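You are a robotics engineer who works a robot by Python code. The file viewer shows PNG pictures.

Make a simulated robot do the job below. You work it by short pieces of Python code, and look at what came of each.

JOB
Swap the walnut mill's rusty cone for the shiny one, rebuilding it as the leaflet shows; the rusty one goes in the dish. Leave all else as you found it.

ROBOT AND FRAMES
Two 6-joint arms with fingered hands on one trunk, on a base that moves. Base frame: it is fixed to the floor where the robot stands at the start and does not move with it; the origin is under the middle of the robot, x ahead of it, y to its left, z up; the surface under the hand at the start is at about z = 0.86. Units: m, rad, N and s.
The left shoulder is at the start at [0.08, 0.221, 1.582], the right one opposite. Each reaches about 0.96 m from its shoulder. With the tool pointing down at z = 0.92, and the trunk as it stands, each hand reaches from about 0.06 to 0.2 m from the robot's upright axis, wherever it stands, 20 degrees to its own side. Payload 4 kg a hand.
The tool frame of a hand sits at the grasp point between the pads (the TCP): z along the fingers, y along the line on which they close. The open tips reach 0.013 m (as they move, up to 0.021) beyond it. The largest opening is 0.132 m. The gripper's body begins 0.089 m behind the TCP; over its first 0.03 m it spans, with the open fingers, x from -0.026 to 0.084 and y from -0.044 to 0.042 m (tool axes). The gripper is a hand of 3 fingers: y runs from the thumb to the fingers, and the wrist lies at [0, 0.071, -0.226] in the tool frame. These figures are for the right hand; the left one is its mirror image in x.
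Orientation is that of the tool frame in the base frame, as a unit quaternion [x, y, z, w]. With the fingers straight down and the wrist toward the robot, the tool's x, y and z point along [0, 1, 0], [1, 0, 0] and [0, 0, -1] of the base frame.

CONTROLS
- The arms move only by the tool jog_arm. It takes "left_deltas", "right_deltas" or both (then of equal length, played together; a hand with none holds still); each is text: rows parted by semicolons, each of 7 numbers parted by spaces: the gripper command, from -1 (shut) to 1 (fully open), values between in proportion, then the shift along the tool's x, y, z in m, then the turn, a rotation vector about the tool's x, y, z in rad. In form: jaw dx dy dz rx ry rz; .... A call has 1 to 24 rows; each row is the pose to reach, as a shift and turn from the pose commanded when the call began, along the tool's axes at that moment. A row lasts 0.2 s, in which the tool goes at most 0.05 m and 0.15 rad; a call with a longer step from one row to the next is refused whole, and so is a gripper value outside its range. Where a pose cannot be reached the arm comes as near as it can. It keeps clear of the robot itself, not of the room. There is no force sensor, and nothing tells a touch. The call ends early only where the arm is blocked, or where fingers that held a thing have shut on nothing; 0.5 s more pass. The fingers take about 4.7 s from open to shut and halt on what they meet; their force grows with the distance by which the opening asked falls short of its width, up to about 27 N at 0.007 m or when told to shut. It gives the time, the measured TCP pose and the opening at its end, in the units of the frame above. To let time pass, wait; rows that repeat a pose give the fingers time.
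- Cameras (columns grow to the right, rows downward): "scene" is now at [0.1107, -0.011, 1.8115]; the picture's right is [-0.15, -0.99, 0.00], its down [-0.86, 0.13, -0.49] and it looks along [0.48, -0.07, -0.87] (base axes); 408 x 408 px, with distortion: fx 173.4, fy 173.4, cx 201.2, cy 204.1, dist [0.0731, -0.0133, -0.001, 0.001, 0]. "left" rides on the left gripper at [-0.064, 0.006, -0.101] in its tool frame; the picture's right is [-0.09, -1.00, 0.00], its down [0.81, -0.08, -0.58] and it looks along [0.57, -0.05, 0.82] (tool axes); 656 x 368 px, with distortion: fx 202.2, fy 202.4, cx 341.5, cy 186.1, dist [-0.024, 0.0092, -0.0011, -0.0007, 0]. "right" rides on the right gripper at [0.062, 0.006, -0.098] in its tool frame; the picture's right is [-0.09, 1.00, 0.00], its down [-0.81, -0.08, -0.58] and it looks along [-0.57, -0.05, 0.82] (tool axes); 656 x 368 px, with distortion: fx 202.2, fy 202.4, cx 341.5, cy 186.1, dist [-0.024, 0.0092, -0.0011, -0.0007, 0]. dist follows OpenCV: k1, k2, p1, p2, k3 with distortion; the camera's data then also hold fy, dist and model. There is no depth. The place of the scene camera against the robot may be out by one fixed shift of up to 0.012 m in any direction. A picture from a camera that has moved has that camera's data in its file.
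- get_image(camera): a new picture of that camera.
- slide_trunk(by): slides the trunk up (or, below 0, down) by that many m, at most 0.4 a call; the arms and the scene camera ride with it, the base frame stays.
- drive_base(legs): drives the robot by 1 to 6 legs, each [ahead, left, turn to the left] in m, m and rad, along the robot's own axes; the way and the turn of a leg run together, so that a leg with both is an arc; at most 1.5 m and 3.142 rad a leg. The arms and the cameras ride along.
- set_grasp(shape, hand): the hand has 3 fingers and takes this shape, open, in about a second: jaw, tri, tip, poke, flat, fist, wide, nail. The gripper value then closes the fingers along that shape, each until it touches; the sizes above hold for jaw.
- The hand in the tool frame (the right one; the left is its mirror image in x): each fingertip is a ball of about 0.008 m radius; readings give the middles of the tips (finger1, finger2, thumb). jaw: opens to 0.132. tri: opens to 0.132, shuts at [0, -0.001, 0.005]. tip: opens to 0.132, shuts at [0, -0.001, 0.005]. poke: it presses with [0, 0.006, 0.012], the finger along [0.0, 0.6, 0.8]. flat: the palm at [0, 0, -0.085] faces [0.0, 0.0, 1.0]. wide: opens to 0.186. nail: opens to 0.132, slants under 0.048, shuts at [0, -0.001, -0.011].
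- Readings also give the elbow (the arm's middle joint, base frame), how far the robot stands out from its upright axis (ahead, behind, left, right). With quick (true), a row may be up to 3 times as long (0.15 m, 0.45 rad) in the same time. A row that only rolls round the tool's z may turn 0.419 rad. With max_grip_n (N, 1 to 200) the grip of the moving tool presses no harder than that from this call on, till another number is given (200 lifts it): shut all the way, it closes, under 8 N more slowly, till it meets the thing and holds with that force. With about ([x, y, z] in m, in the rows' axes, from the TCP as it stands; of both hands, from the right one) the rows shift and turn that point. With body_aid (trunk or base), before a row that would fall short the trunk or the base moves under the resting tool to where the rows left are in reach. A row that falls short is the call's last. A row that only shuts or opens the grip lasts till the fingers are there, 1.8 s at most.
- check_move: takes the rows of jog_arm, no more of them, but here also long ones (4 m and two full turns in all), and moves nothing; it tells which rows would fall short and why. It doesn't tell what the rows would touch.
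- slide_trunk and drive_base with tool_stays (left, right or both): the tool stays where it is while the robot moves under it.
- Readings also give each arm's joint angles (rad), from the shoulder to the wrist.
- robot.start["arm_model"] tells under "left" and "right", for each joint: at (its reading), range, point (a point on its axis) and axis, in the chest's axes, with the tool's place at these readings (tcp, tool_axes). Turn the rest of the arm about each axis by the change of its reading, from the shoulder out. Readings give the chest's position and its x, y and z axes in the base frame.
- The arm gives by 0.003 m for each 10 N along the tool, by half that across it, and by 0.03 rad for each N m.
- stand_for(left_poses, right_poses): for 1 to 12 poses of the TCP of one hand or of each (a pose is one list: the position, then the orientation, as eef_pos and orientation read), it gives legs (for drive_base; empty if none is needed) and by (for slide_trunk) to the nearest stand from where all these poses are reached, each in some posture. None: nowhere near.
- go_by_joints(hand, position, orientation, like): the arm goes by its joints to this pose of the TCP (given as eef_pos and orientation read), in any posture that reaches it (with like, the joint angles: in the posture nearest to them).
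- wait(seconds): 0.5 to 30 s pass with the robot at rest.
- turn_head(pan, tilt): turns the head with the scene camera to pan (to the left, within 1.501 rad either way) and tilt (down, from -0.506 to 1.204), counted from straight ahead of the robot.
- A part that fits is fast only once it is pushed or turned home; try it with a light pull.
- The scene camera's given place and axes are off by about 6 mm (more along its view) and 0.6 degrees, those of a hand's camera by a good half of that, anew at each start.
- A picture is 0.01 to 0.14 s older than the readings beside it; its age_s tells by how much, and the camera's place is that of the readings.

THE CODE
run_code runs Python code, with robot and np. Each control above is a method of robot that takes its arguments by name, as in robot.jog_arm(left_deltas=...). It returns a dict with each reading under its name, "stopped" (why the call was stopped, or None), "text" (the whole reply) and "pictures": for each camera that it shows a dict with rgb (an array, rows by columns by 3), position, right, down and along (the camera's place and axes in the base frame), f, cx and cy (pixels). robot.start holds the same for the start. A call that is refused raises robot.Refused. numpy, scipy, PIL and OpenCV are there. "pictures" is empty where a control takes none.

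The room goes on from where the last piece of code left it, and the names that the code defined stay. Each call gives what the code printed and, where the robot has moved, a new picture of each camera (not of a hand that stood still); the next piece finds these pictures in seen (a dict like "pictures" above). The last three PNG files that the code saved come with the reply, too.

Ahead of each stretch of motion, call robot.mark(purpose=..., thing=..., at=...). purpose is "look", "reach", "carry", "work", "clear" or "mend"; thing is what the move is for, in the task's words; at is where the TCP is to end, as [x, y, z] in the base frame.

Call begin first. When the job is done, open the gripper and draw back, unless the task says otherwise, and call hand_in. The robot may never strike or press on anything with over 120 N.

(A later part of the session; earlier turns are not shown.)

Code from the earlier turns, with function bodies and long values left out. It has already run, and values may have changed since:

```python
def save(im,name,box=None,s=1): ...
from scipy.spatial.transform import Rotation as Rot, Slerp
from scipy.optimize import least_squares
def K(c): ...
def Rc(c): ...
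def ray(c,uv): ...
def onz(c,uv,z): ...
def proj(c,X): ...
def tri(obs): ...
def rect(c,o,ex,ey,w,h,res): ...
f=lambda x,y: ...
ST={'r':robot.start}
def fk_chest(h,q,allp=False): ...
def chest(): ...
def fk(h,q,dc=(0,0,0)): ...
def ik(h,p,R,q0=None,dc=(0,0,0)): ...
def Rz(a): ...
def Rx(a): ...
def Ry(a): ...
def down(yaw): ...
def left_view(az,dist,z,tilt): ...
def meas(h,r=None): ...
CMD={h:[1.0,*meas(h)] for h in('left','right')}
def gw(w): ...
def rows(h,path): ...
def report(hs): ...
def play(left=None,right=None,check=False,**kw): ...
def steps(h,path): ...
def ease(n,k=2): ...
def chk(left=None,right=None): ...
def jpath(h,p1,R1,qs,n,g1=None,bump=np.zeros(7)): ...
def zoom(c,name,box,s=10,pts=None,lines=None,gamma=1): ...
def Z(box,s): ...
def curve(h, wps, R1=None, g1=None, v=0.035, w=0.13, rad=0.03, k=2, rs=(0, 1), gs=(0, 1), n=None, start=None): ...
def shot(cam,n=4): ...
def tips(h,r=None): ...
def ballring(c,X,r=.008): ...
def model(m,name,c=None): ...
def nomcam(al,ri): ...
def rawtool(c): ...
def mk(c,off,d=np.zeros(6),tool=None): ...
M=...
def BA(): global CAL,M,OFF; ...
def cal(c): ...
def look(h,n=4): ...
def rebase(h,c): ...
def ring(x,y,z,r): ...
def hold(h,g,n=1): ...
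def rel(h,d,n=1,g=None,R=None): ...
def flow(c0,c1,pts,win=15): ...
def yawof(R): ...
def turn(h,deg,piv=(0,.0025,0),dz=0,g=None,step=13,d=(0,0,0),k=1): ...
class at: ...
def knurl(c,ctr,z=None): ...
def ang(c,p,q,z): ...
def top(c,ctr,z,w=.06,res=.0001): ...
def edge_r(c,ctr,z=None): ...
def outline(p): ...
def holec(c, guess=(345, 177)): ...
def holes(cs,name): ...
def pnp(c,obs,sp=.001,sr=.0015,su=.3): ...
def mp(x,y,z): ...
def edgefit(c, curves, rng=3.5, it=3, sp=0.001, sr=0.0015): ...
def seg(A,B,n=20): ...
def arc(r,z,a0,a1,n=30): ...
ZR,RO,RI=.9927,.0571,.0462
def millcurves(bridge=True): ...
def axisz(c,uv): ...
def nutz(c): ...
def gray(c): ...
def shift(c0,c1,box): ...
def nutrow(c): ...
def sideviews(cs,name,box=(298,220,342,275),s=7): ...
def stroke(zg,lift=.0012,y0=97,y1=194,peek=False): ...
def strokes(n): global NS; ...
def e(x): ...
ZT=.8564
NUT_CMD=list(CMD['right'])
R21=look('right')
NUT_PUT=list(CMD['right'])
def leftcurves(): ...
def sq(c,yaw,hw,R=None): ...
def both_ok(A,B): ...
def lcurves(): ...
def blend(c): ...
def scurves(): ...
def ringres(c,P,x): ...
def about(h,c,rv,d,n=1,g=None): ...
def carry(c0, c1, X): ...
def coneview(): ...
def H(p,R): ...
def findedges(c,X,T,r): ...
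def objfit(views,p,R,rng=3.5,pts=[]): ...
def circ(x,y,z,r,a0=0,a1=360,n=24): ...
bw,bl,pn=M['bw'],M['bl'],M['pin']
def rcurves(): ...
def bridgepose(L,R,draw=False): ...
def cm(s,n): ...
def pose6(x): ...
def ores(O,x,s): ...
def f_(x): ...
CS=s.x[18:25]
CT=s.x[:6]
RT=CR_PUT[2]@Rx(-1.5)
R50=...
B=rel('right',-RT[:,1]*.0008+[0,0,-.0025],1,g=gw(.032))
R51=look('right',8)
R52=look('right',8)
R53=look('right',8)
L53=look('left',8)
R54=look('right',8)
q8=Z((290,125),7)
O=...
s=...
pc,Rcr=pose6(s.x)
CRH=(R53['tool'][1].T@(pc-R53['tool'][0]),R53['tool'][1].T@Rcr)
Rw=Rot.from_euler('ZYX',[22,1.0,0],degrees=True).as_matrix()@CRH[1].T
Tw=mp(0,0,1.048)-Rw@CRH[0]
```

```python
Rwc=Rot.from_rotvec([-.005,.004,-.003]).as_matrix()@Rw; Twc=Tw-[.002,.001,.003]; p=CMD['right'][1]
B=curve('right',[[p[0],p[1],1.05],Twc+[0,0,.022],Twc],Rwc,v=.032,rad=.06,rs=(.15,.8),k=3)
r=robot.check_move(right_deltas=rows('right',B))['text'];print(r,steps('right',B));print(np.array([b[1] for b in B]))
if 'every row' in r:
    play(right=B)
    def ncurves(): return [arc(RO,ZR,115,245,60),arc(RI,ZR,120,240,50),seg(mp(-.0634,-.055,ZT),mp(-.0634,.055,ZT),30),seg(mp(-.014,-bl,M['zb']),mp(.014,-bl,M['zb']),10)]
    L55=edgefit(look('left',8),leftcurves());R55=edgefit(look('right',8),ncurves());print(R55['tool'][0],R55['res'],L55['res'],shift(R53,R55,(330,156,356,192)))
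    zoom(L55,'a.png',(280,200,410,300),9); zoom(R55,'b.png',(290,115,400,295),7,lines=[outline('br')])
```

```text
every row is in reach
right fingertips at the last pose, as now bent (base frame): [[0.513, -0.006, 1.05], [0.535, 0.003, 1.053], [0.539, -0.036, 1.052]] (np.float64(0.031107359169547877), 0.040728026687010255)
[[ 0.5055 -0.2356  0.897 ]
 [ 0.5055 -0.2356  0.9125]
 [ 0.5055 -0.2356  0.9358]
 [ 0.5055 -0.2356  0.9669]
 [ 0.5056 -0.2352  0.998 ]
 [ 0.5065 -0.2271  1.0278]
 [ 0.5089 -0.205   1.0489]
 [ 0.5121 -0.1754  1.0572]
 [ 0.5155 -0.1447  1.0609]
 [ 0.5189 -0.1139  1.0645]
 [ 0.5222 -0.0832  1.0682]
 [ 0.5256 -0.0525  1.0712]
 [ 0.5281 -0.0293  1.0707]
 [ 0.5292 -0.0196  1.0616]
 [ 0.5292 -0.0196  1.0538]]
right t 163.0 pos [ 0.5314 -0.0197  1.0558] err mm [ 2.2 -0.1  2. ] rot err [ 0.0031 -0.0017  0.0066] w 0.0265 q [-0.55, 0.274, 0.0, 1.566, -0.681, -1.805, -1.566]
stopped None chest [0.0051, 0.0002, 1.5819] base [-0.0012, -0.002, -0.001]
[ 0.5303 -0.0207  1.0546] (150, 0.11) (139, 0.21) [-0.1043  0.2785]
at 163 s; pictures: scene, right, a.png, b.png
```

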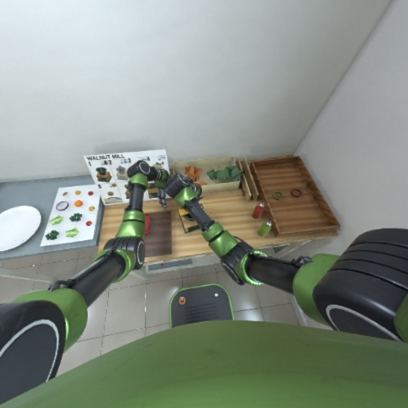

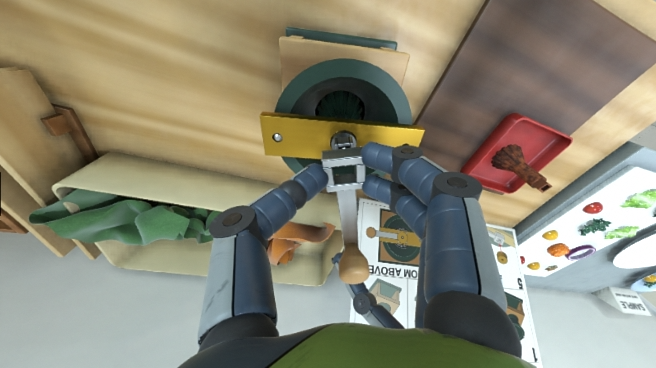

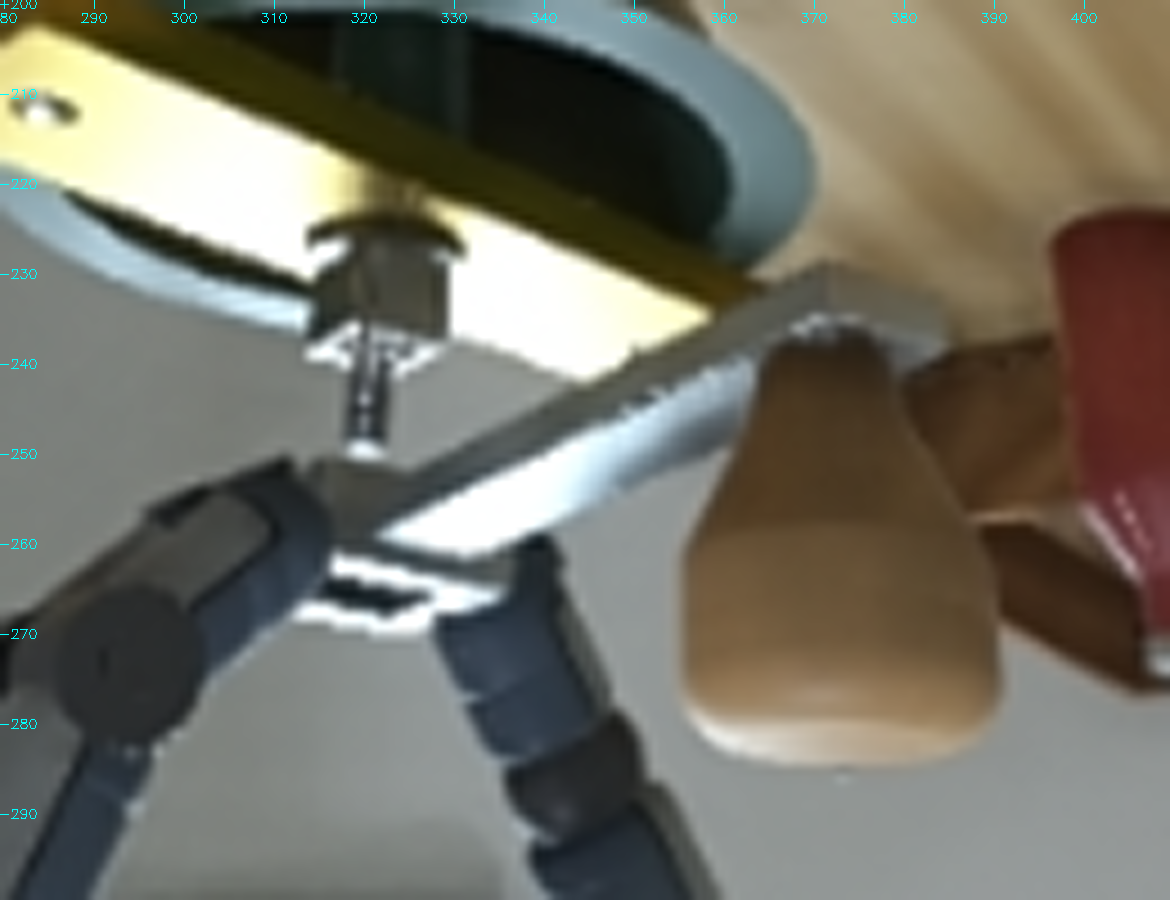

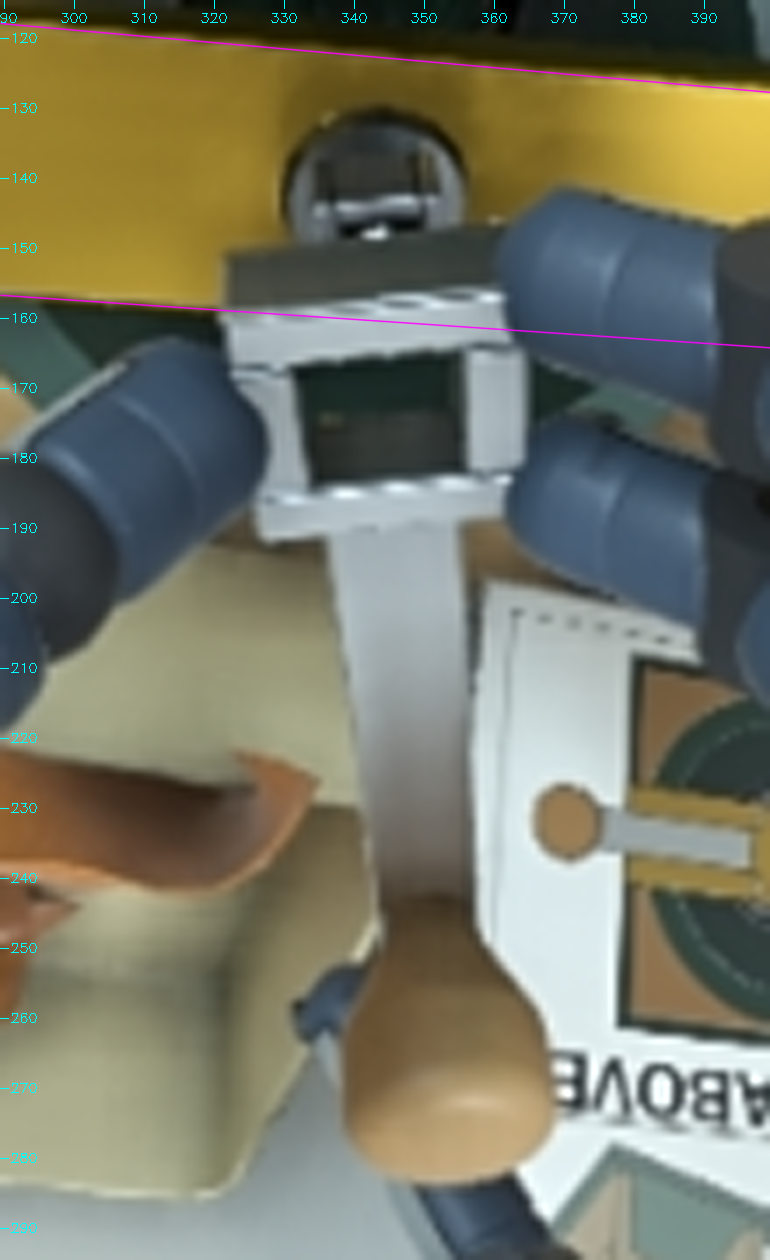

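```python
q9=Z((280,200),9)
OR=[('h--',q8(220,314)),('h+-',q8(263,543)),('i--',q8(294,368)),('i-+',q8(467,348)),('i++',q8(469,473)),('i+-',q8(309,486)),('k',q8(450,1140))]
O=[(R55,n,u) for n,u in OR]+[(L55,'c',q9(366,596)),(L55,'e+',q9(822,316)),(L55,'e-',q9(950,343)),(L55,'k',q9(848,742))]
s=least_squares(lambda x:ores(O,x,CS),[.531,-.018,1.046,22,1,0],x_scale='jac');print(s.x,s.fun.round(1))
C55=s.x; SQ=mp(0,0,1.016)+[-.0003,-.0009,0]
print('axis check',axisz(L55,q9(367,450))-mp(0,0,0),'square near edge',onz(R55,[q8(316,206),q8(436,198)],1.016).mean(0)+Rz(22)@[.0066,0,0]-SQ)
d=SQ+[0,0,.0128]-C55[:3];print(d)
rv=Rot.from_matrix(Rot.from_euler('ZYX',[22,1,0],degrees=True).as_matrix()@pose6(C55)[1].T).as_rotvec();print(np.degrees(rv))
```

```text
[ 0.5358 -0.0173  1.0485 24.586   0.6747  3.5628] [-0.2  0.7  0.9 -1.8 -0.1 -0.6 -1.   0.   0.5 -0.2  1.2 -0.2  2.7 -2.8
  1.8  1.8  0.7  0.2  0.2 -0.   2.3  1.9]
axis check [ 0.0003 -0.0002  1.0288] square near edge [0.0077 0.0027 0.    ]
[-0.005  -0.0003 -0.0197]
[-3.4009 -1.1101 -2.5331]
at 163 s; pictures: none, as the robot has not moved
```

```python
q10=Z((290,115),7)
OR=[(n,(u[0],u[1]-10)) for n,u in OR]
O=[(R55,n,u) for n,u in OR]+O[7:]
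s=least_squares(lambda x:ores(O,x,CS),[.531,-.018,1.046,22,1,0],x_scale='jac');print(s.x,s.fun.round(1))
C55=s.x
print('square near edge',onz(R55,[q10(316,206),q10(436,198)],1.016).mean(0)+Rz(22)@[.0066,0,0]-SQ)
d=SQ+[0,0,.0128]-C55[:3];print(d)
rv=Rot.from_matrix(Rot.from_euler('ZYX',[22,1,0],degrees=True).as_matrix()@pose6(C55)[1].T).as_rotvec();print(np.degrees(rv))
```

```text
[ 0.5308 -0.0189  1.0454 21.8201  0.4746  0.3666] [ 0.2  0.1 -0.5 -0.3  0.  -0.8 -0.5 -0.1 -0.1  0.7  0.3  0.8 -0.6  1.2
 -0.7 -0.3  0.6 -0.4 -0.9  0.4 -0.7 -0.8]
square near edge [-0.0003  0.0002  0.    ]
[ 0.0001  0.0013 -0.0166]
[-0.5361  0.3507  0.1846]
at 163 s; pictures: none, as the robot has not moved
```

```python
def crankview():
    L=edgefit(look('left',8),leftcurves()[2:]+[arc(RO,ZR,10,50),arc(RI,ZR,15,50)]);R=edgefit(look('right',8),ncurves())
    sh=shift(R55,R,(328,154,358,166)),shift(R55,R,(334,250,374,290))
    c=carry(R55,R,C55[:3]); Rk=R['tool'][1]@R55['tool'][1].T@pose6(C55)[1]
    print('hub - square mm',((c-SQ)*1e3).round(2),'ypr',Rot.from_matrix(Rk).as_euler('ZYX',degrees=True).round(2),R['res'],'in hand',sh)
    zoom(L,'a.png',(290,200,400,280),11,gamma=.8); zoom(R,'b.png',(305,135,385,205),14,gamma=.8,lines=[sq(SQ+[0,0,c[2]-SQ[2]],22,.0066)])
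    return L,R,c
play(right=about('right',C55[:3],rv*.5,[0,.0008,-.0168],4))
L56,R56,c56=crankview()
```

```text
right t 164.9 pos [ 0.5314 -0.0187  1.0367] err mm [ 2.2  0.1 -0.3] rot err [ 0.0078 -0.0048  0.005 ] w 0.0254 q [-0.552, 0.265, 0.0, 1.527, -0.674, -1.77, -1.532]
stopped None chest [0.0052, 0.0003, 1.5819] base [-0.0012, -0.002, -0.001]
hub - square mm [-1.42 -0.75 12.23] ypr [21.85  0.51  0.4 ] (150, 0.14) in hand (array([-0.5063, -0.2527]), array([-2.7274, -2.6718]))
at 165 s; pictures: scene, right, a.png, b.png
```

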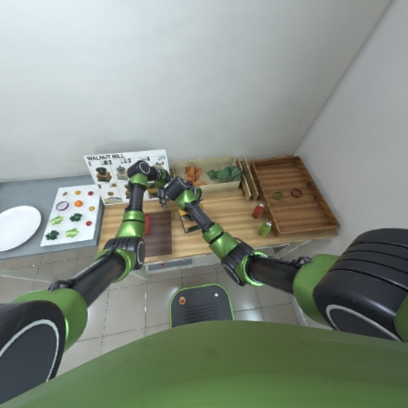

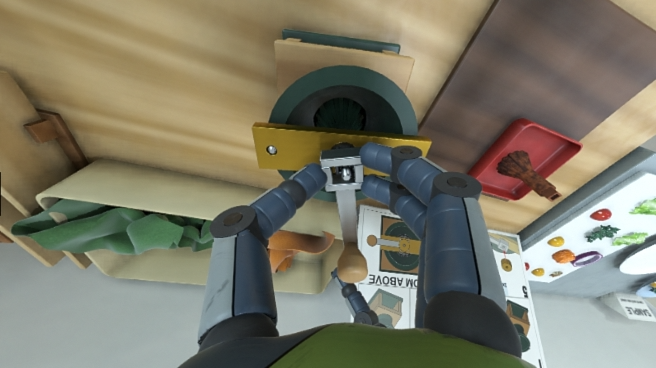

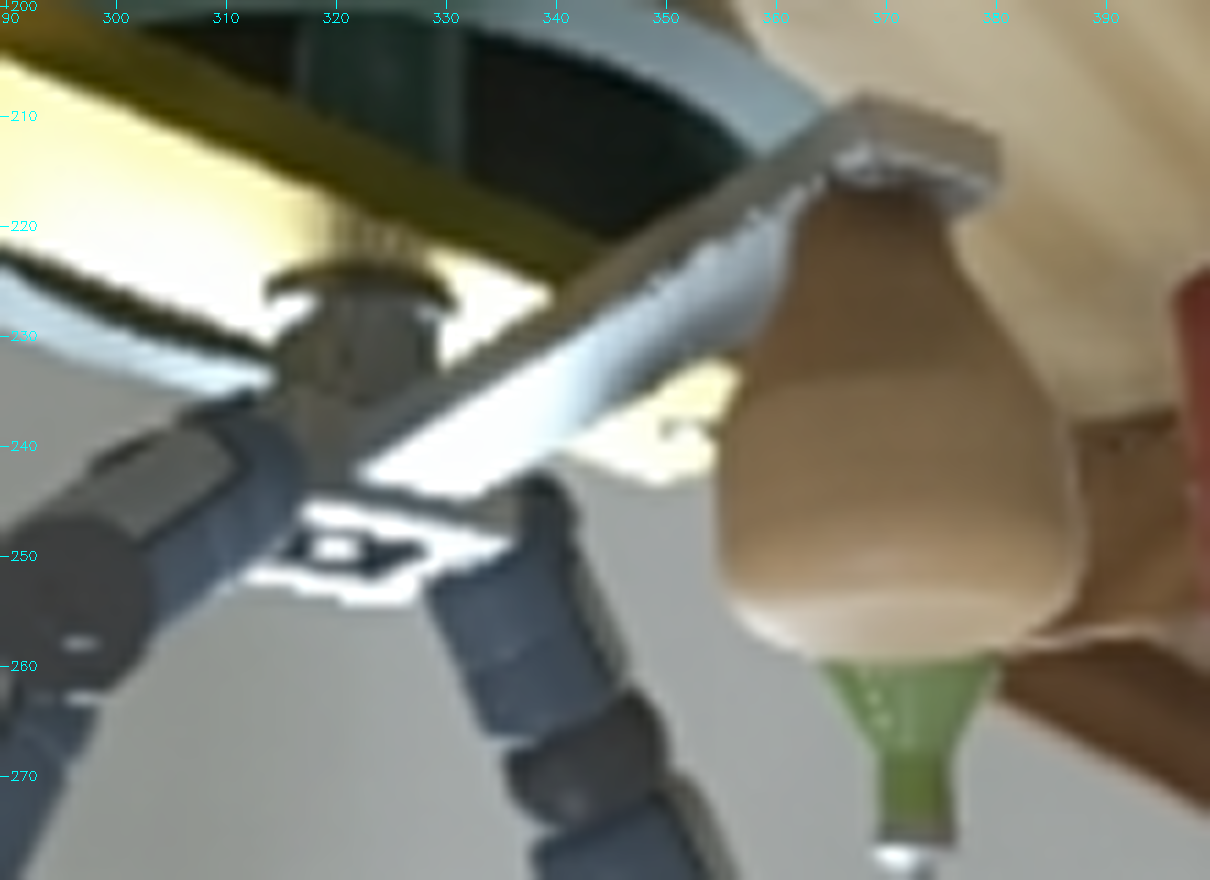

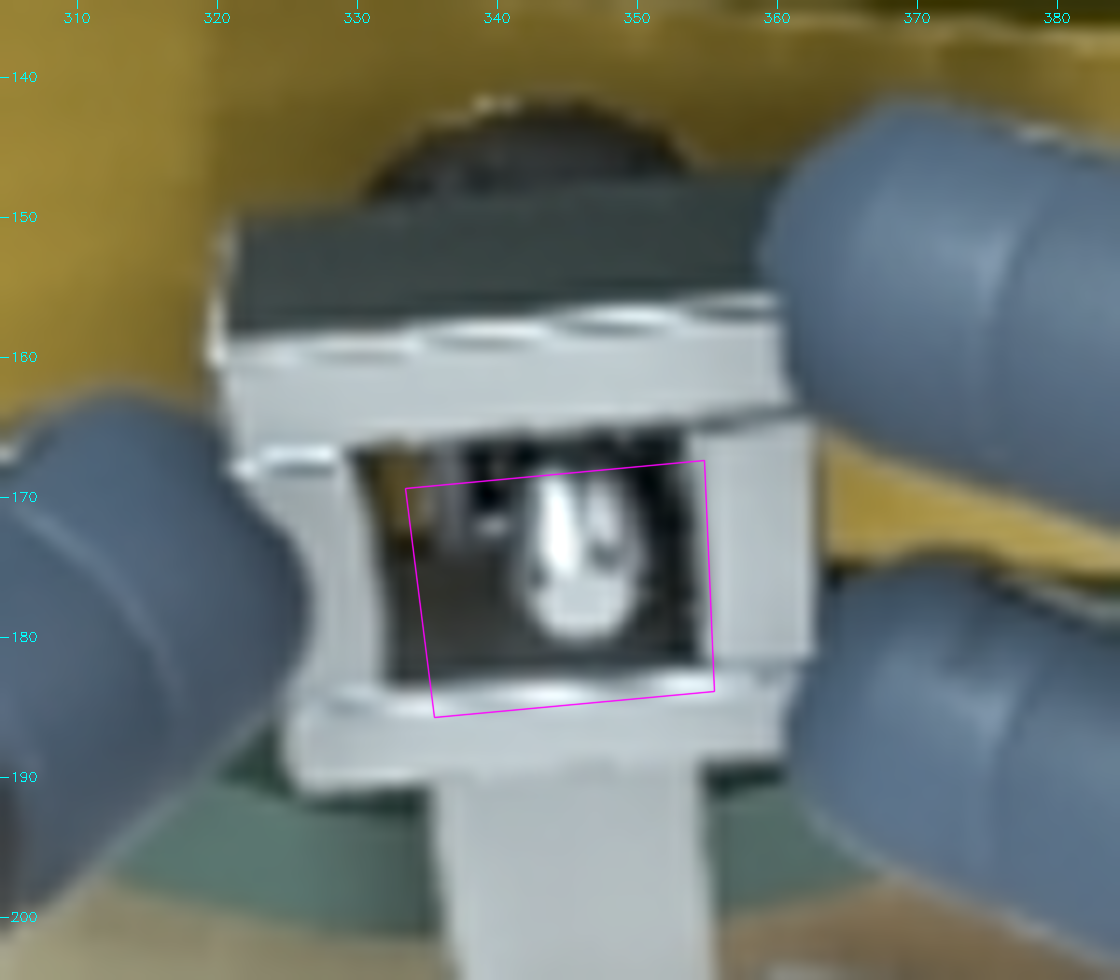

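```python
u1=Z((290,200),11);u2=Z((305,135),14)
O=[(R56,'h--',u2(207,338)),(R56,'h+-',u2(292,803)),(R56,'i--',u2(345,447)),(R56,'i-+',u2(688,422)),(R56,'i++',u2(706,660)),(R56,'i+-',u2(390,682)),(L56,'c',u1(350,552)),(L56,'e+',u1(850,155)),(L56,'e-',u1(1000,185)),(L56,'k',u1(900,628))]
s=least_squares(lambda x:ores(O,x,CS),C55-[0,0,.017,0,0,0],x_scale='jac');print(s.x,s.fun.round(1),(s.x[:3]-SQ)*1e3)
print('tip',tri([(L56,u1(337,548)),(R56,u2(580,600))]),mp(0,0,1.029))
C56=s.x
d=(SQ-C56[:3])*[1,1,0]*.85
play(right=rel('right',d,1))
L57,R57,c57=crankview()
```

```text
[ 0.5301 -0.0194  1.0276 22.8884  0.3585  4.2519] [-0.3  0.2 -0.1 -1.   0.3 -0.6 -0.2 -0.3 -0.2  1.3  0.   1.  -0.8 -0.5
  0.7 -0.  -0.8  0.4 -0.3 -0.4] [-0.8133 -1.8107 11.6389]
tip (array([ 0.5311, -0.0171,  1.0286]), [array([-0.2, -0.1]), array([-0.4,  0.2])]) [ 0.5312 -0.0167  1.029 ]
right t 165.5 pos [ 0.5328 -0.0174  1.0381] err mm [ 2.9 -0.2  1.1] rot err [ 0.0074 -0.0028  0.0051] w 0.0254 q [-0.553, 0.269, 0.0, 1.52, -0.674, -1.768, -1.531]
stopped None chest [0.0052, 0.0003, 1.5819] base [-0.0012, -0.002, -0.001]
hub - square mm [-0.33  0.23 12.14] ypr [21.85  0.51  0.34] (150, 0.11) in hand (array([-0.5188, -0.2752]), array([-2.7438, -2.8008]))
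at 165 s; pictures: scene, a.png, b.png
```

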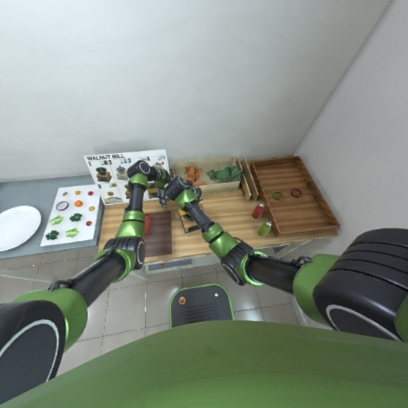

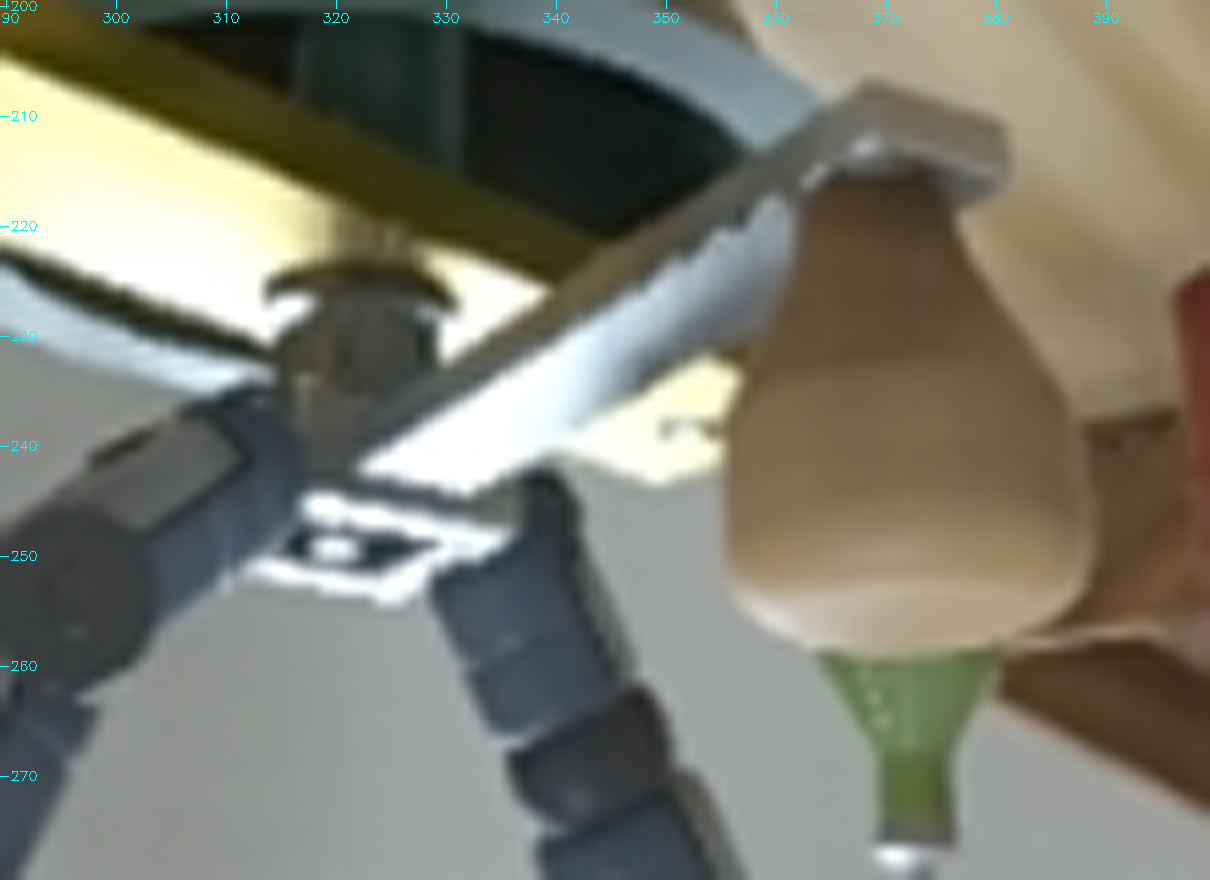

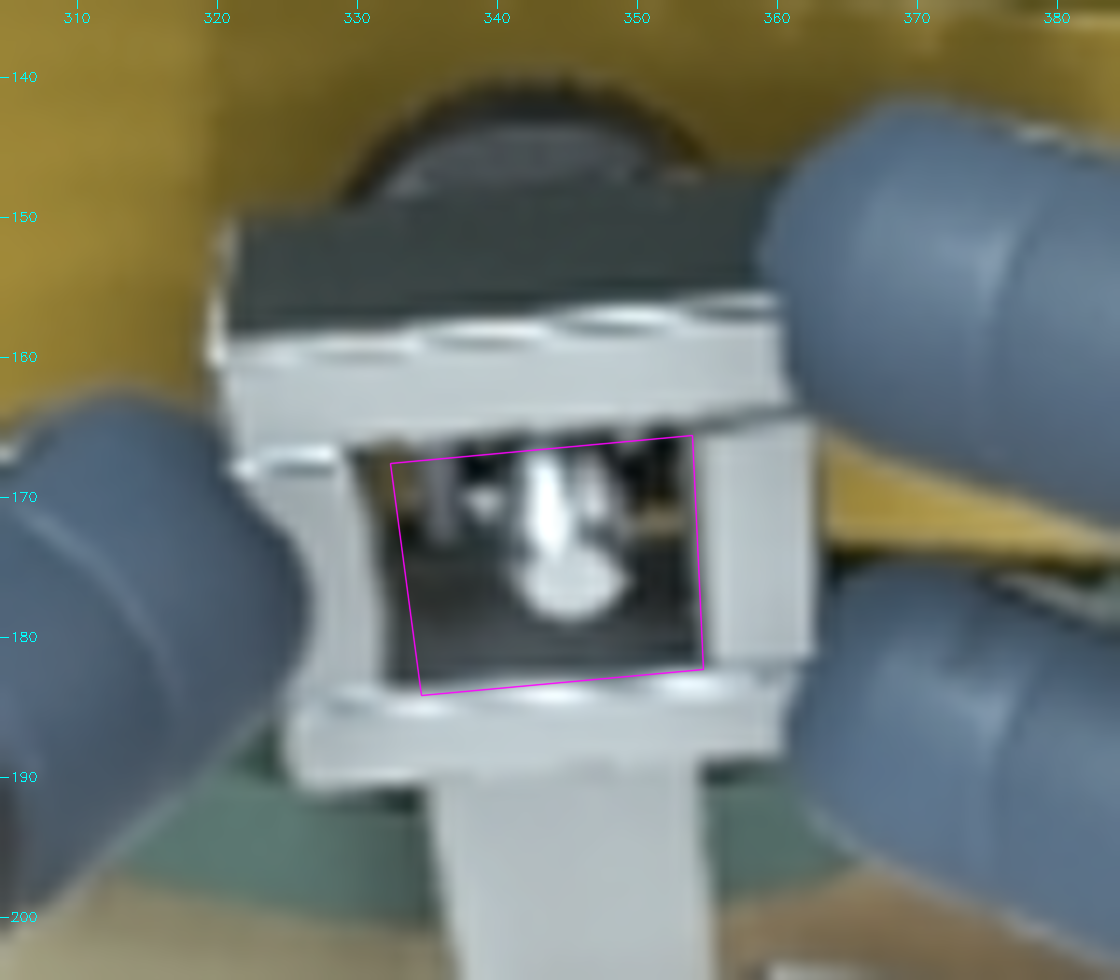

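```python
B=rel('right',Rz(22)@[.0004,.0007,-.0005],1)
with at('right',B[-1]): B+=rel('right',[0,0,-.0055],3)
play(right=B)
L58,R58,c58=crankview()
```

```text
right t 166.6 pos [ 0.5312 -0.0164  1.0316] err mm [1.2 0.  0.6] rot err [ 0.0078 -0.0048  0.005 ] w 0.0254 q [-0.557, 0.269, 0.0, 1.503, -0.672, -1.756, -1.517]
stopped None chest [0.0053, 0.0001, 1.5819] base [-0.0012, -0.002, -0.001]
hub - square mm [-0.41  1.62  6.24] ypr [21.85  0.49  0.35] (150, 0.13) in hand (array([-0.4889, -0.2707]), array([-2.6252, -2.1223]))
at 167 s; pictures: scene, right, a.png, b.png
```

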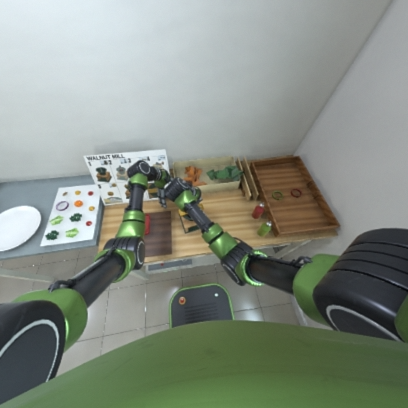

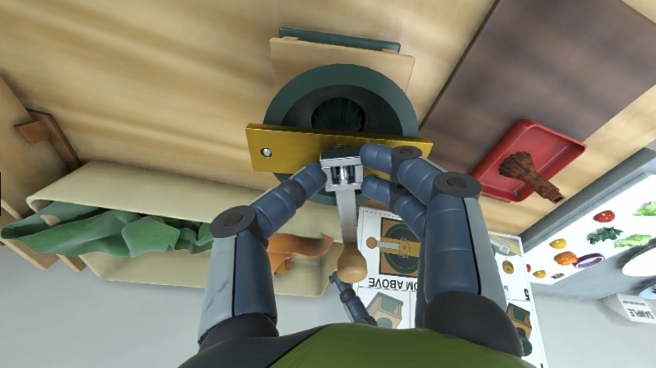

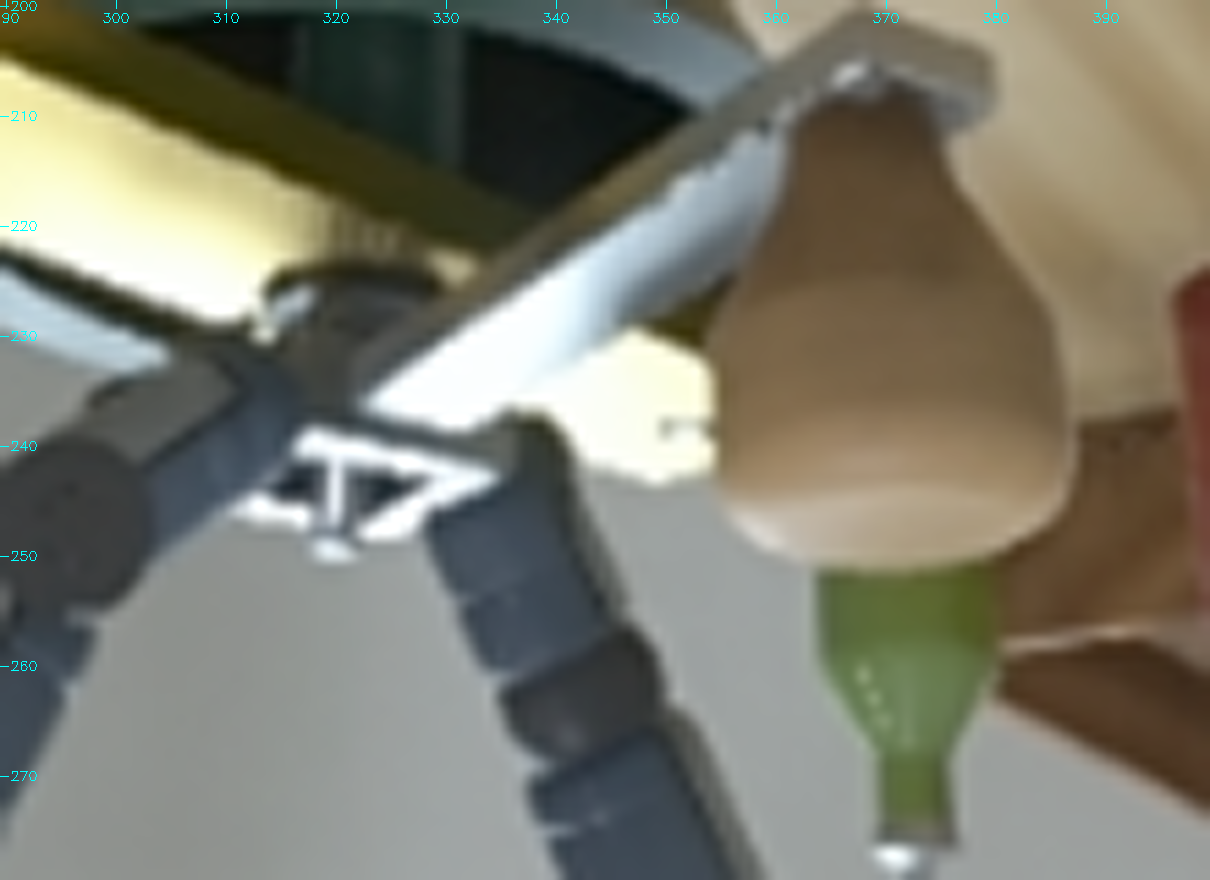

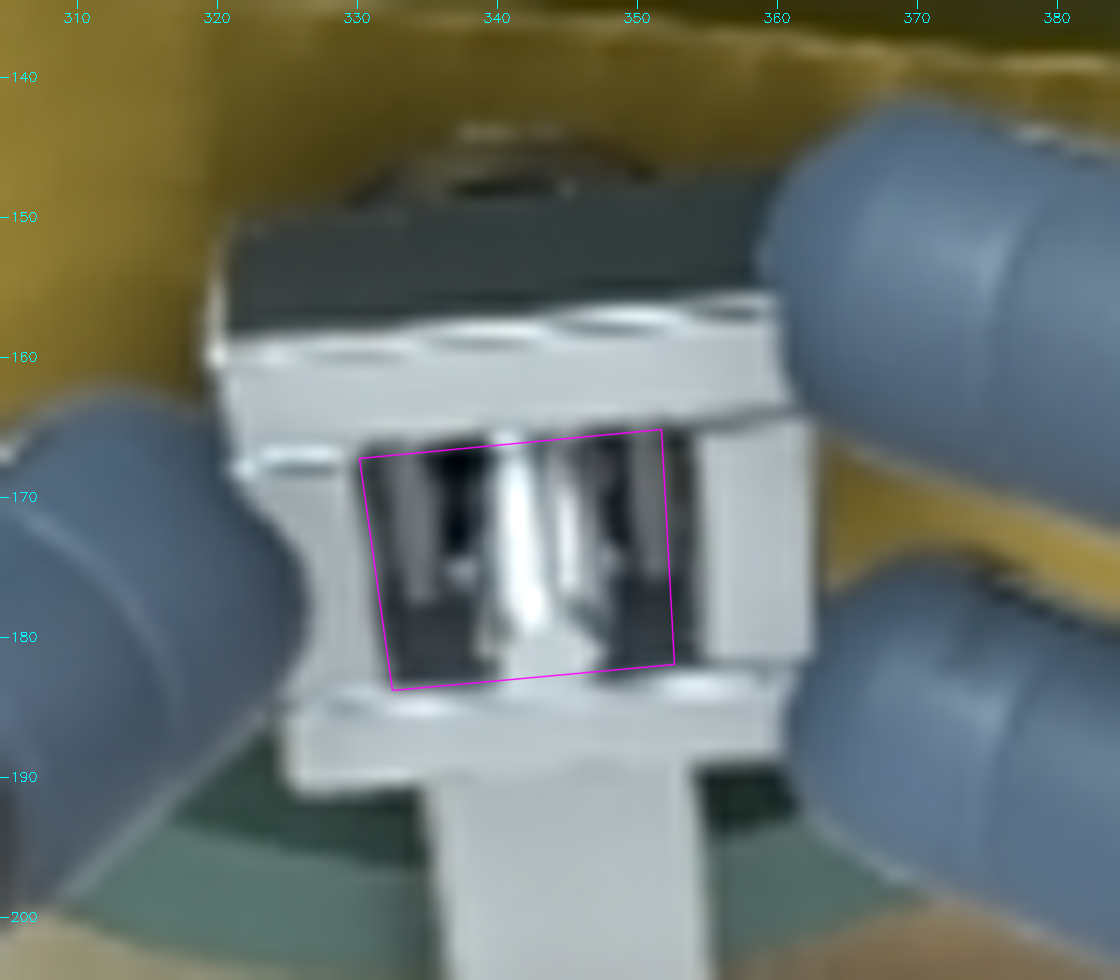

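```python
B=rel('right',Rz(22)@[0,-.0004,-.0068],3)
with at('right',B[-1]): B+=hold('right',gw(.042))
play(right=B)
L59=edgefit(look('left',8),leftcurves()[2:]+[arc(RO,ZR,20,50),arc(RI,ZR,25,50)]);R59=edgefit(look('right',8),ncurves());print(R59['tool'][0])
zoom(L59,'a.png',(290,190,400,270),11,gamma=.8,lines=[sq(mp(0,0,1.0164),22,.0129)]); zoom(R59,'b.png',(305,135,385,205),14,gamma=.8,lines=[sq(mp(0,0,1.0164),22,.0129)])
```

```text
right t 168.2 pos [ 0.5324 -0.0153  1.0267] err mm [2.2 1.5 2.5] rot err [ 0.0081 -0.0067  0.005 ] w 0.0424 q [-0.555, 0.269, 0.0, 1.485, -0.67, -1.74, -1.504]
stopped None chest [0.0051, 0.0004, 1.5819] base [-0.0012, -0.002, -0.001]
[ 0.5304 -0.0174  1.0253]
at 168 s; pictures: scene, right, a.png, b.png
```

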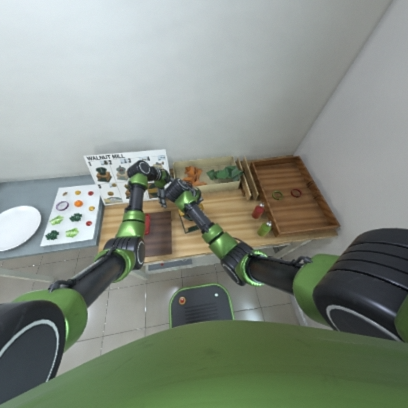

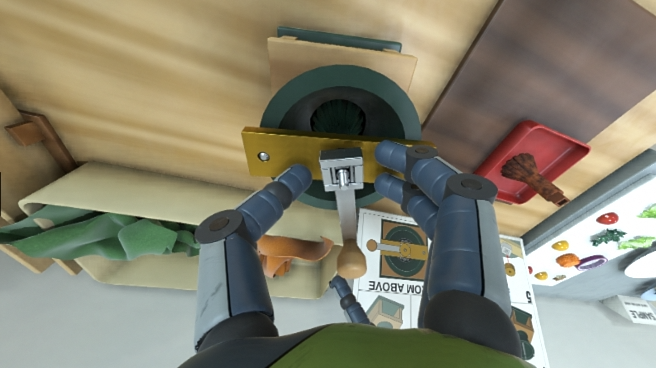

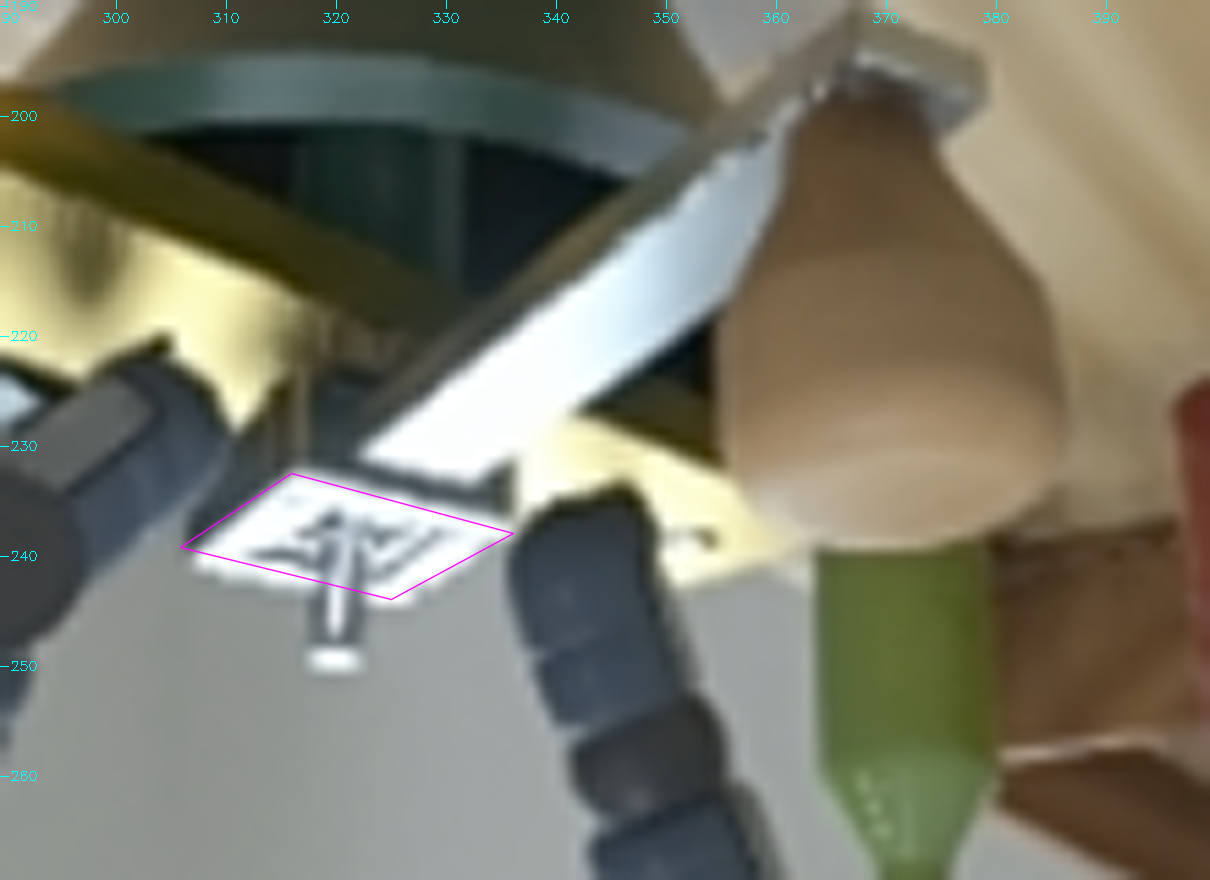

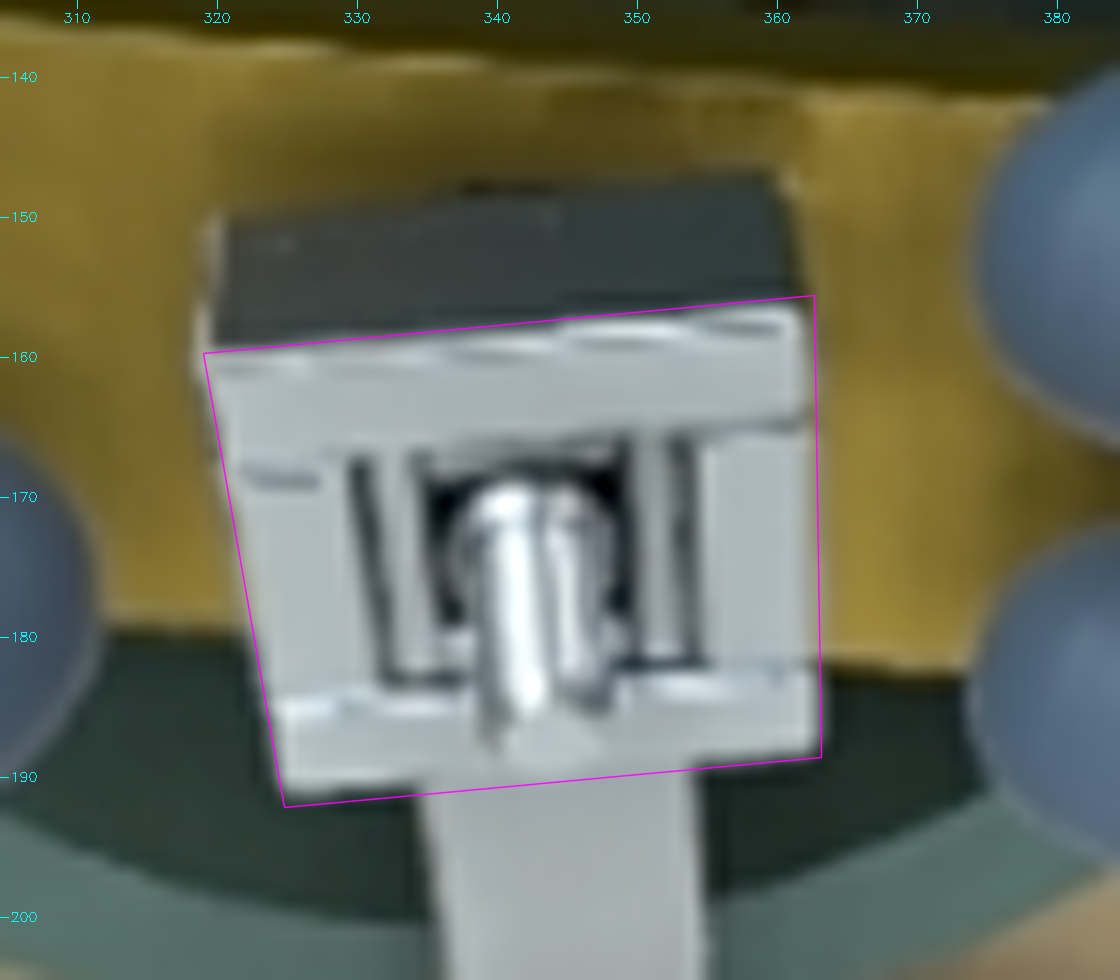

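```python
p=CMD['right'][1]; T=NUT_PUT[1]+[0,0,-.0015]
B=curve('right',[p+[0,0,.052],[T[0],T[1],1.04],T+[0,0,.010]],NUT_PUT[2],gw(.042),v=.04,rad=.055,rs=(.15,.8))
with at('right',B[-1]): B+=rel('right',[0,0,-.010],2)
r=robot.check_move(right_deltas=rows('right',B))['text'];print(r,steps('right',B));print(np.array([b[1] for b in B]))
if 'every row' in r:
    robot.mark(purpose='reach',thing="the mill's knurled nut",at=[.424,-.144,.8766])
    play(right=B)
    R60=look('right',8);print(R60['tool'][0],holec(R60,(345,173)),holec(R21,(345,173)),ST['r']['right_fingertips'])
    zoom(R60,'b.png',(290,125,400,215),10)
```

```text
every row is in reach
right fingertips at the last pose, as now bent (base frame): [[0.394, -0.15, 0.872], [0.398, -0.127, 0.872], [0.453, -0.15, 0.873]] (np.float64(0.028793094079174297), 0.12445307776319557)
[[ 0.5302 -0.0168  1.0338]
 [ 0.53   -0.017   1.053 ]
 [ 0.5161 -0.0332  1.0681]
 [ 0.4974 -0.0549  1.0654]
 [ 0.4791 -0.0763  1.0594]
 [ 0.4607 -0.0976  1.0534]
 [ 0.4428 -0.1185  1.0453]
 [ 0.4282 -0.1355  1.0278]
 [ 0.421  -0.1439  1.0015]
 [ 0.42   -0.145   0.9728]
 [ 0.42   -0.145   0.944 ]
 [ 0.42   -0.145   0.9152]
 [ 0.42   -0.145   0.896 ]
 [ 0.42   -0.145   0.8864]
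 [ 0.42   -0.145   0.8814]
 [ 0.42   -0.145   0.8764]]
right t 171.8 pos [ 0.4229 -0.1439  0.8762] err mm [ 2.9  1.1 -0.2] rot err [ 0.0066 -0.005   0.0041] w 0.0412 q [-0.316, -0.213, 0.0, 1.587, -0.463, -0.792, -2.388]
stopped None chest [0.0036, -0.0001, 1.5819] base [-0.0012, -0.002, -0.001]
[ 0.4234 -0.1447  0.8763] [345.5997 176.0365] [346.0488 173.2346] [[0.0123, 0.0289, 0.0048], [-0.0123, 0.0278, 0.0051], [0.0001, -0.0303, 0.0042]]
at 172 s; pictures: scene, right, b.png
```

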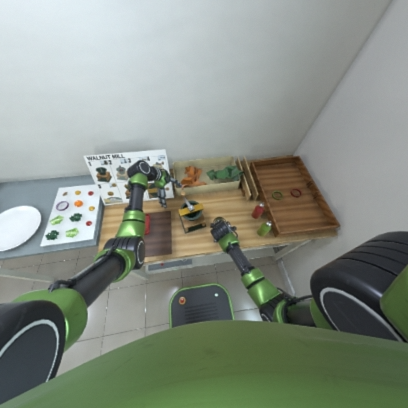

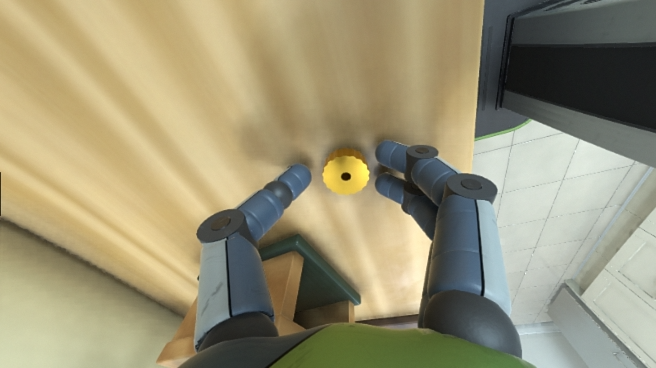

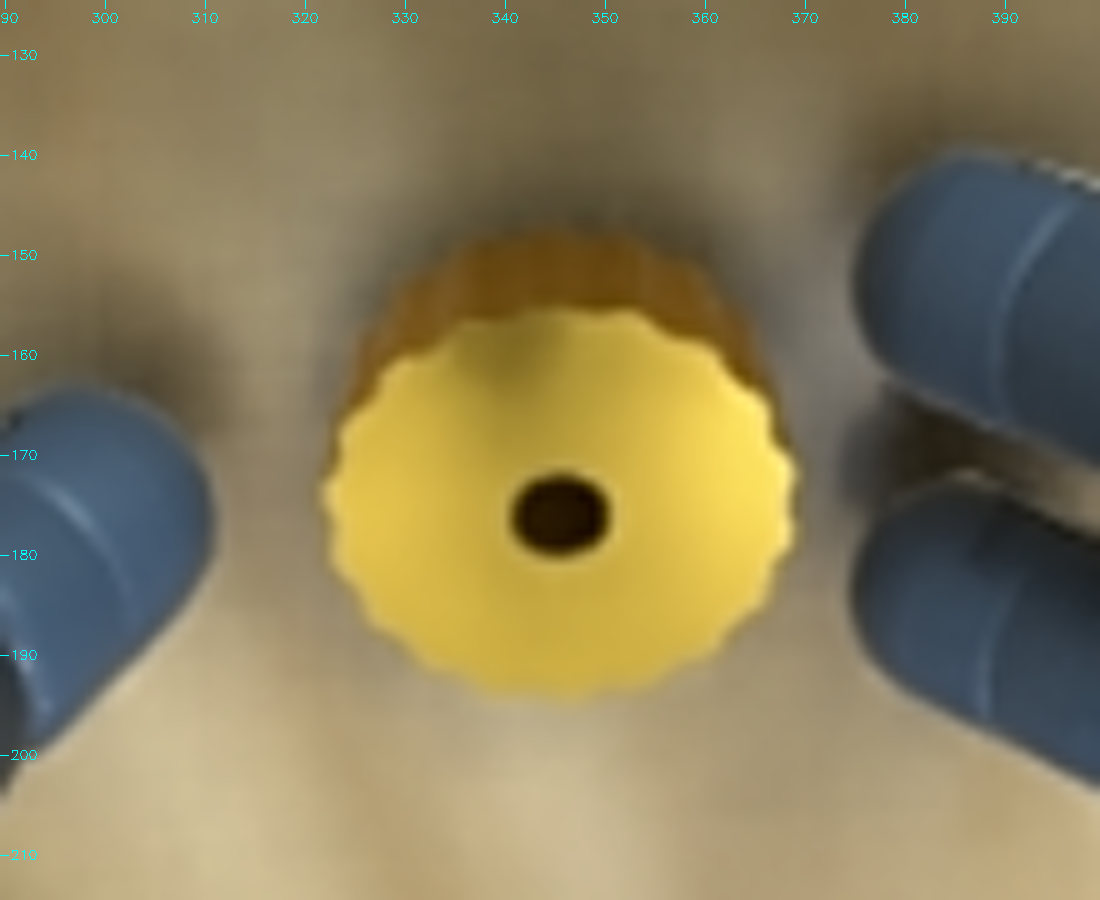

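```python
B=rel('right',[0,0,-.001],g=gw(.034))
with at('right',B[-1]): B+=hold('right',-1)
play(right=B,max_grip_n=14)
R61=look('right',8);print(R61['tool'][0],holec(R61),ST['r']['right_fingertips'])
p=CMD['right'][1]; T=np.array([.5318,-.0158,1.054])
B=curve('right',[[p[0],p[1],1.05],T+[0,0,.022],T],NUT_CMD[2],v=.036,rad=.06,rs=(.45,.95),k=3)
r=robot.check_move(right_deltas=rows('right',B))['text'];print(r,steps('right',B))
if 'every row' in r and .018<ST['r']['right_grip_width']<.027:
    robot.mark(purpose='carry',thing="the mill's knurled nut",at=[.533,-.016,1.042])
    play(right=B)
    def lc2(): return leftcurves()[2:]+[arc(RO,ZR,20,50),arc(RI,ZR,25,50)]
    L62=edgefit(look('left',8),lc2());R62=edgefit(look('right',8),rcurves());print(R62['tool'][0],holec(R62))
    zoom(L62,'a.png',(285,225,365,295),14,gamma=.8); zoom(R62,'b.png',(290,125,400,215),10)
```

```text
right t 173.5 pos [ 0.4239 -0.145   0.8747] err mm [ 3.9  0.  -0.7] rot err [ 0.0066 -0.005   0.0041] w 0.0217 q [-0.318, -0.213, 0.0, 1.583, -0.464, -0.789, -2.386]
stopped None chest [0.0038, -0.0001, 1.5819] base [-0.0012, -0.002, -0.001]
[ 0.4238 -0.1453  0.8743] [346.4068 176.7165] [[0.0123, 0.0177, 0.0054], [-0.0122, 0.0187, 0.006], [-0.0003, -0.0177, 0.0025]]
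every row is in reach
right fingertips at the last pose, as now bent (base frame): [[0.52, -0.031, 1.05], [0.513, -0.008, 1.05], [0.551, -0.011, 1.052]] (np.float64(0.03415604320506138), 0.09075712110370529)
right t 176.7 pos [ 0.5345 -0.0165  1.0568] err mm [ 2.7 -0.7  2.8] rot err [ 0.0047 -0.0037  0.0038] w 0.0215 q [-0.454, 0.133, 0.0, 1.749, -0.143, -1.189, -2.927]
stopped None chest [0.0046, 0.0016, 1.5808] base [-0.0012, -0.002, -0.001]
[ 0.5337 -0.0174  1.0566] [346.0824 176.8631]
at 177 s; pictures: scene, right, a.png, b.png
```

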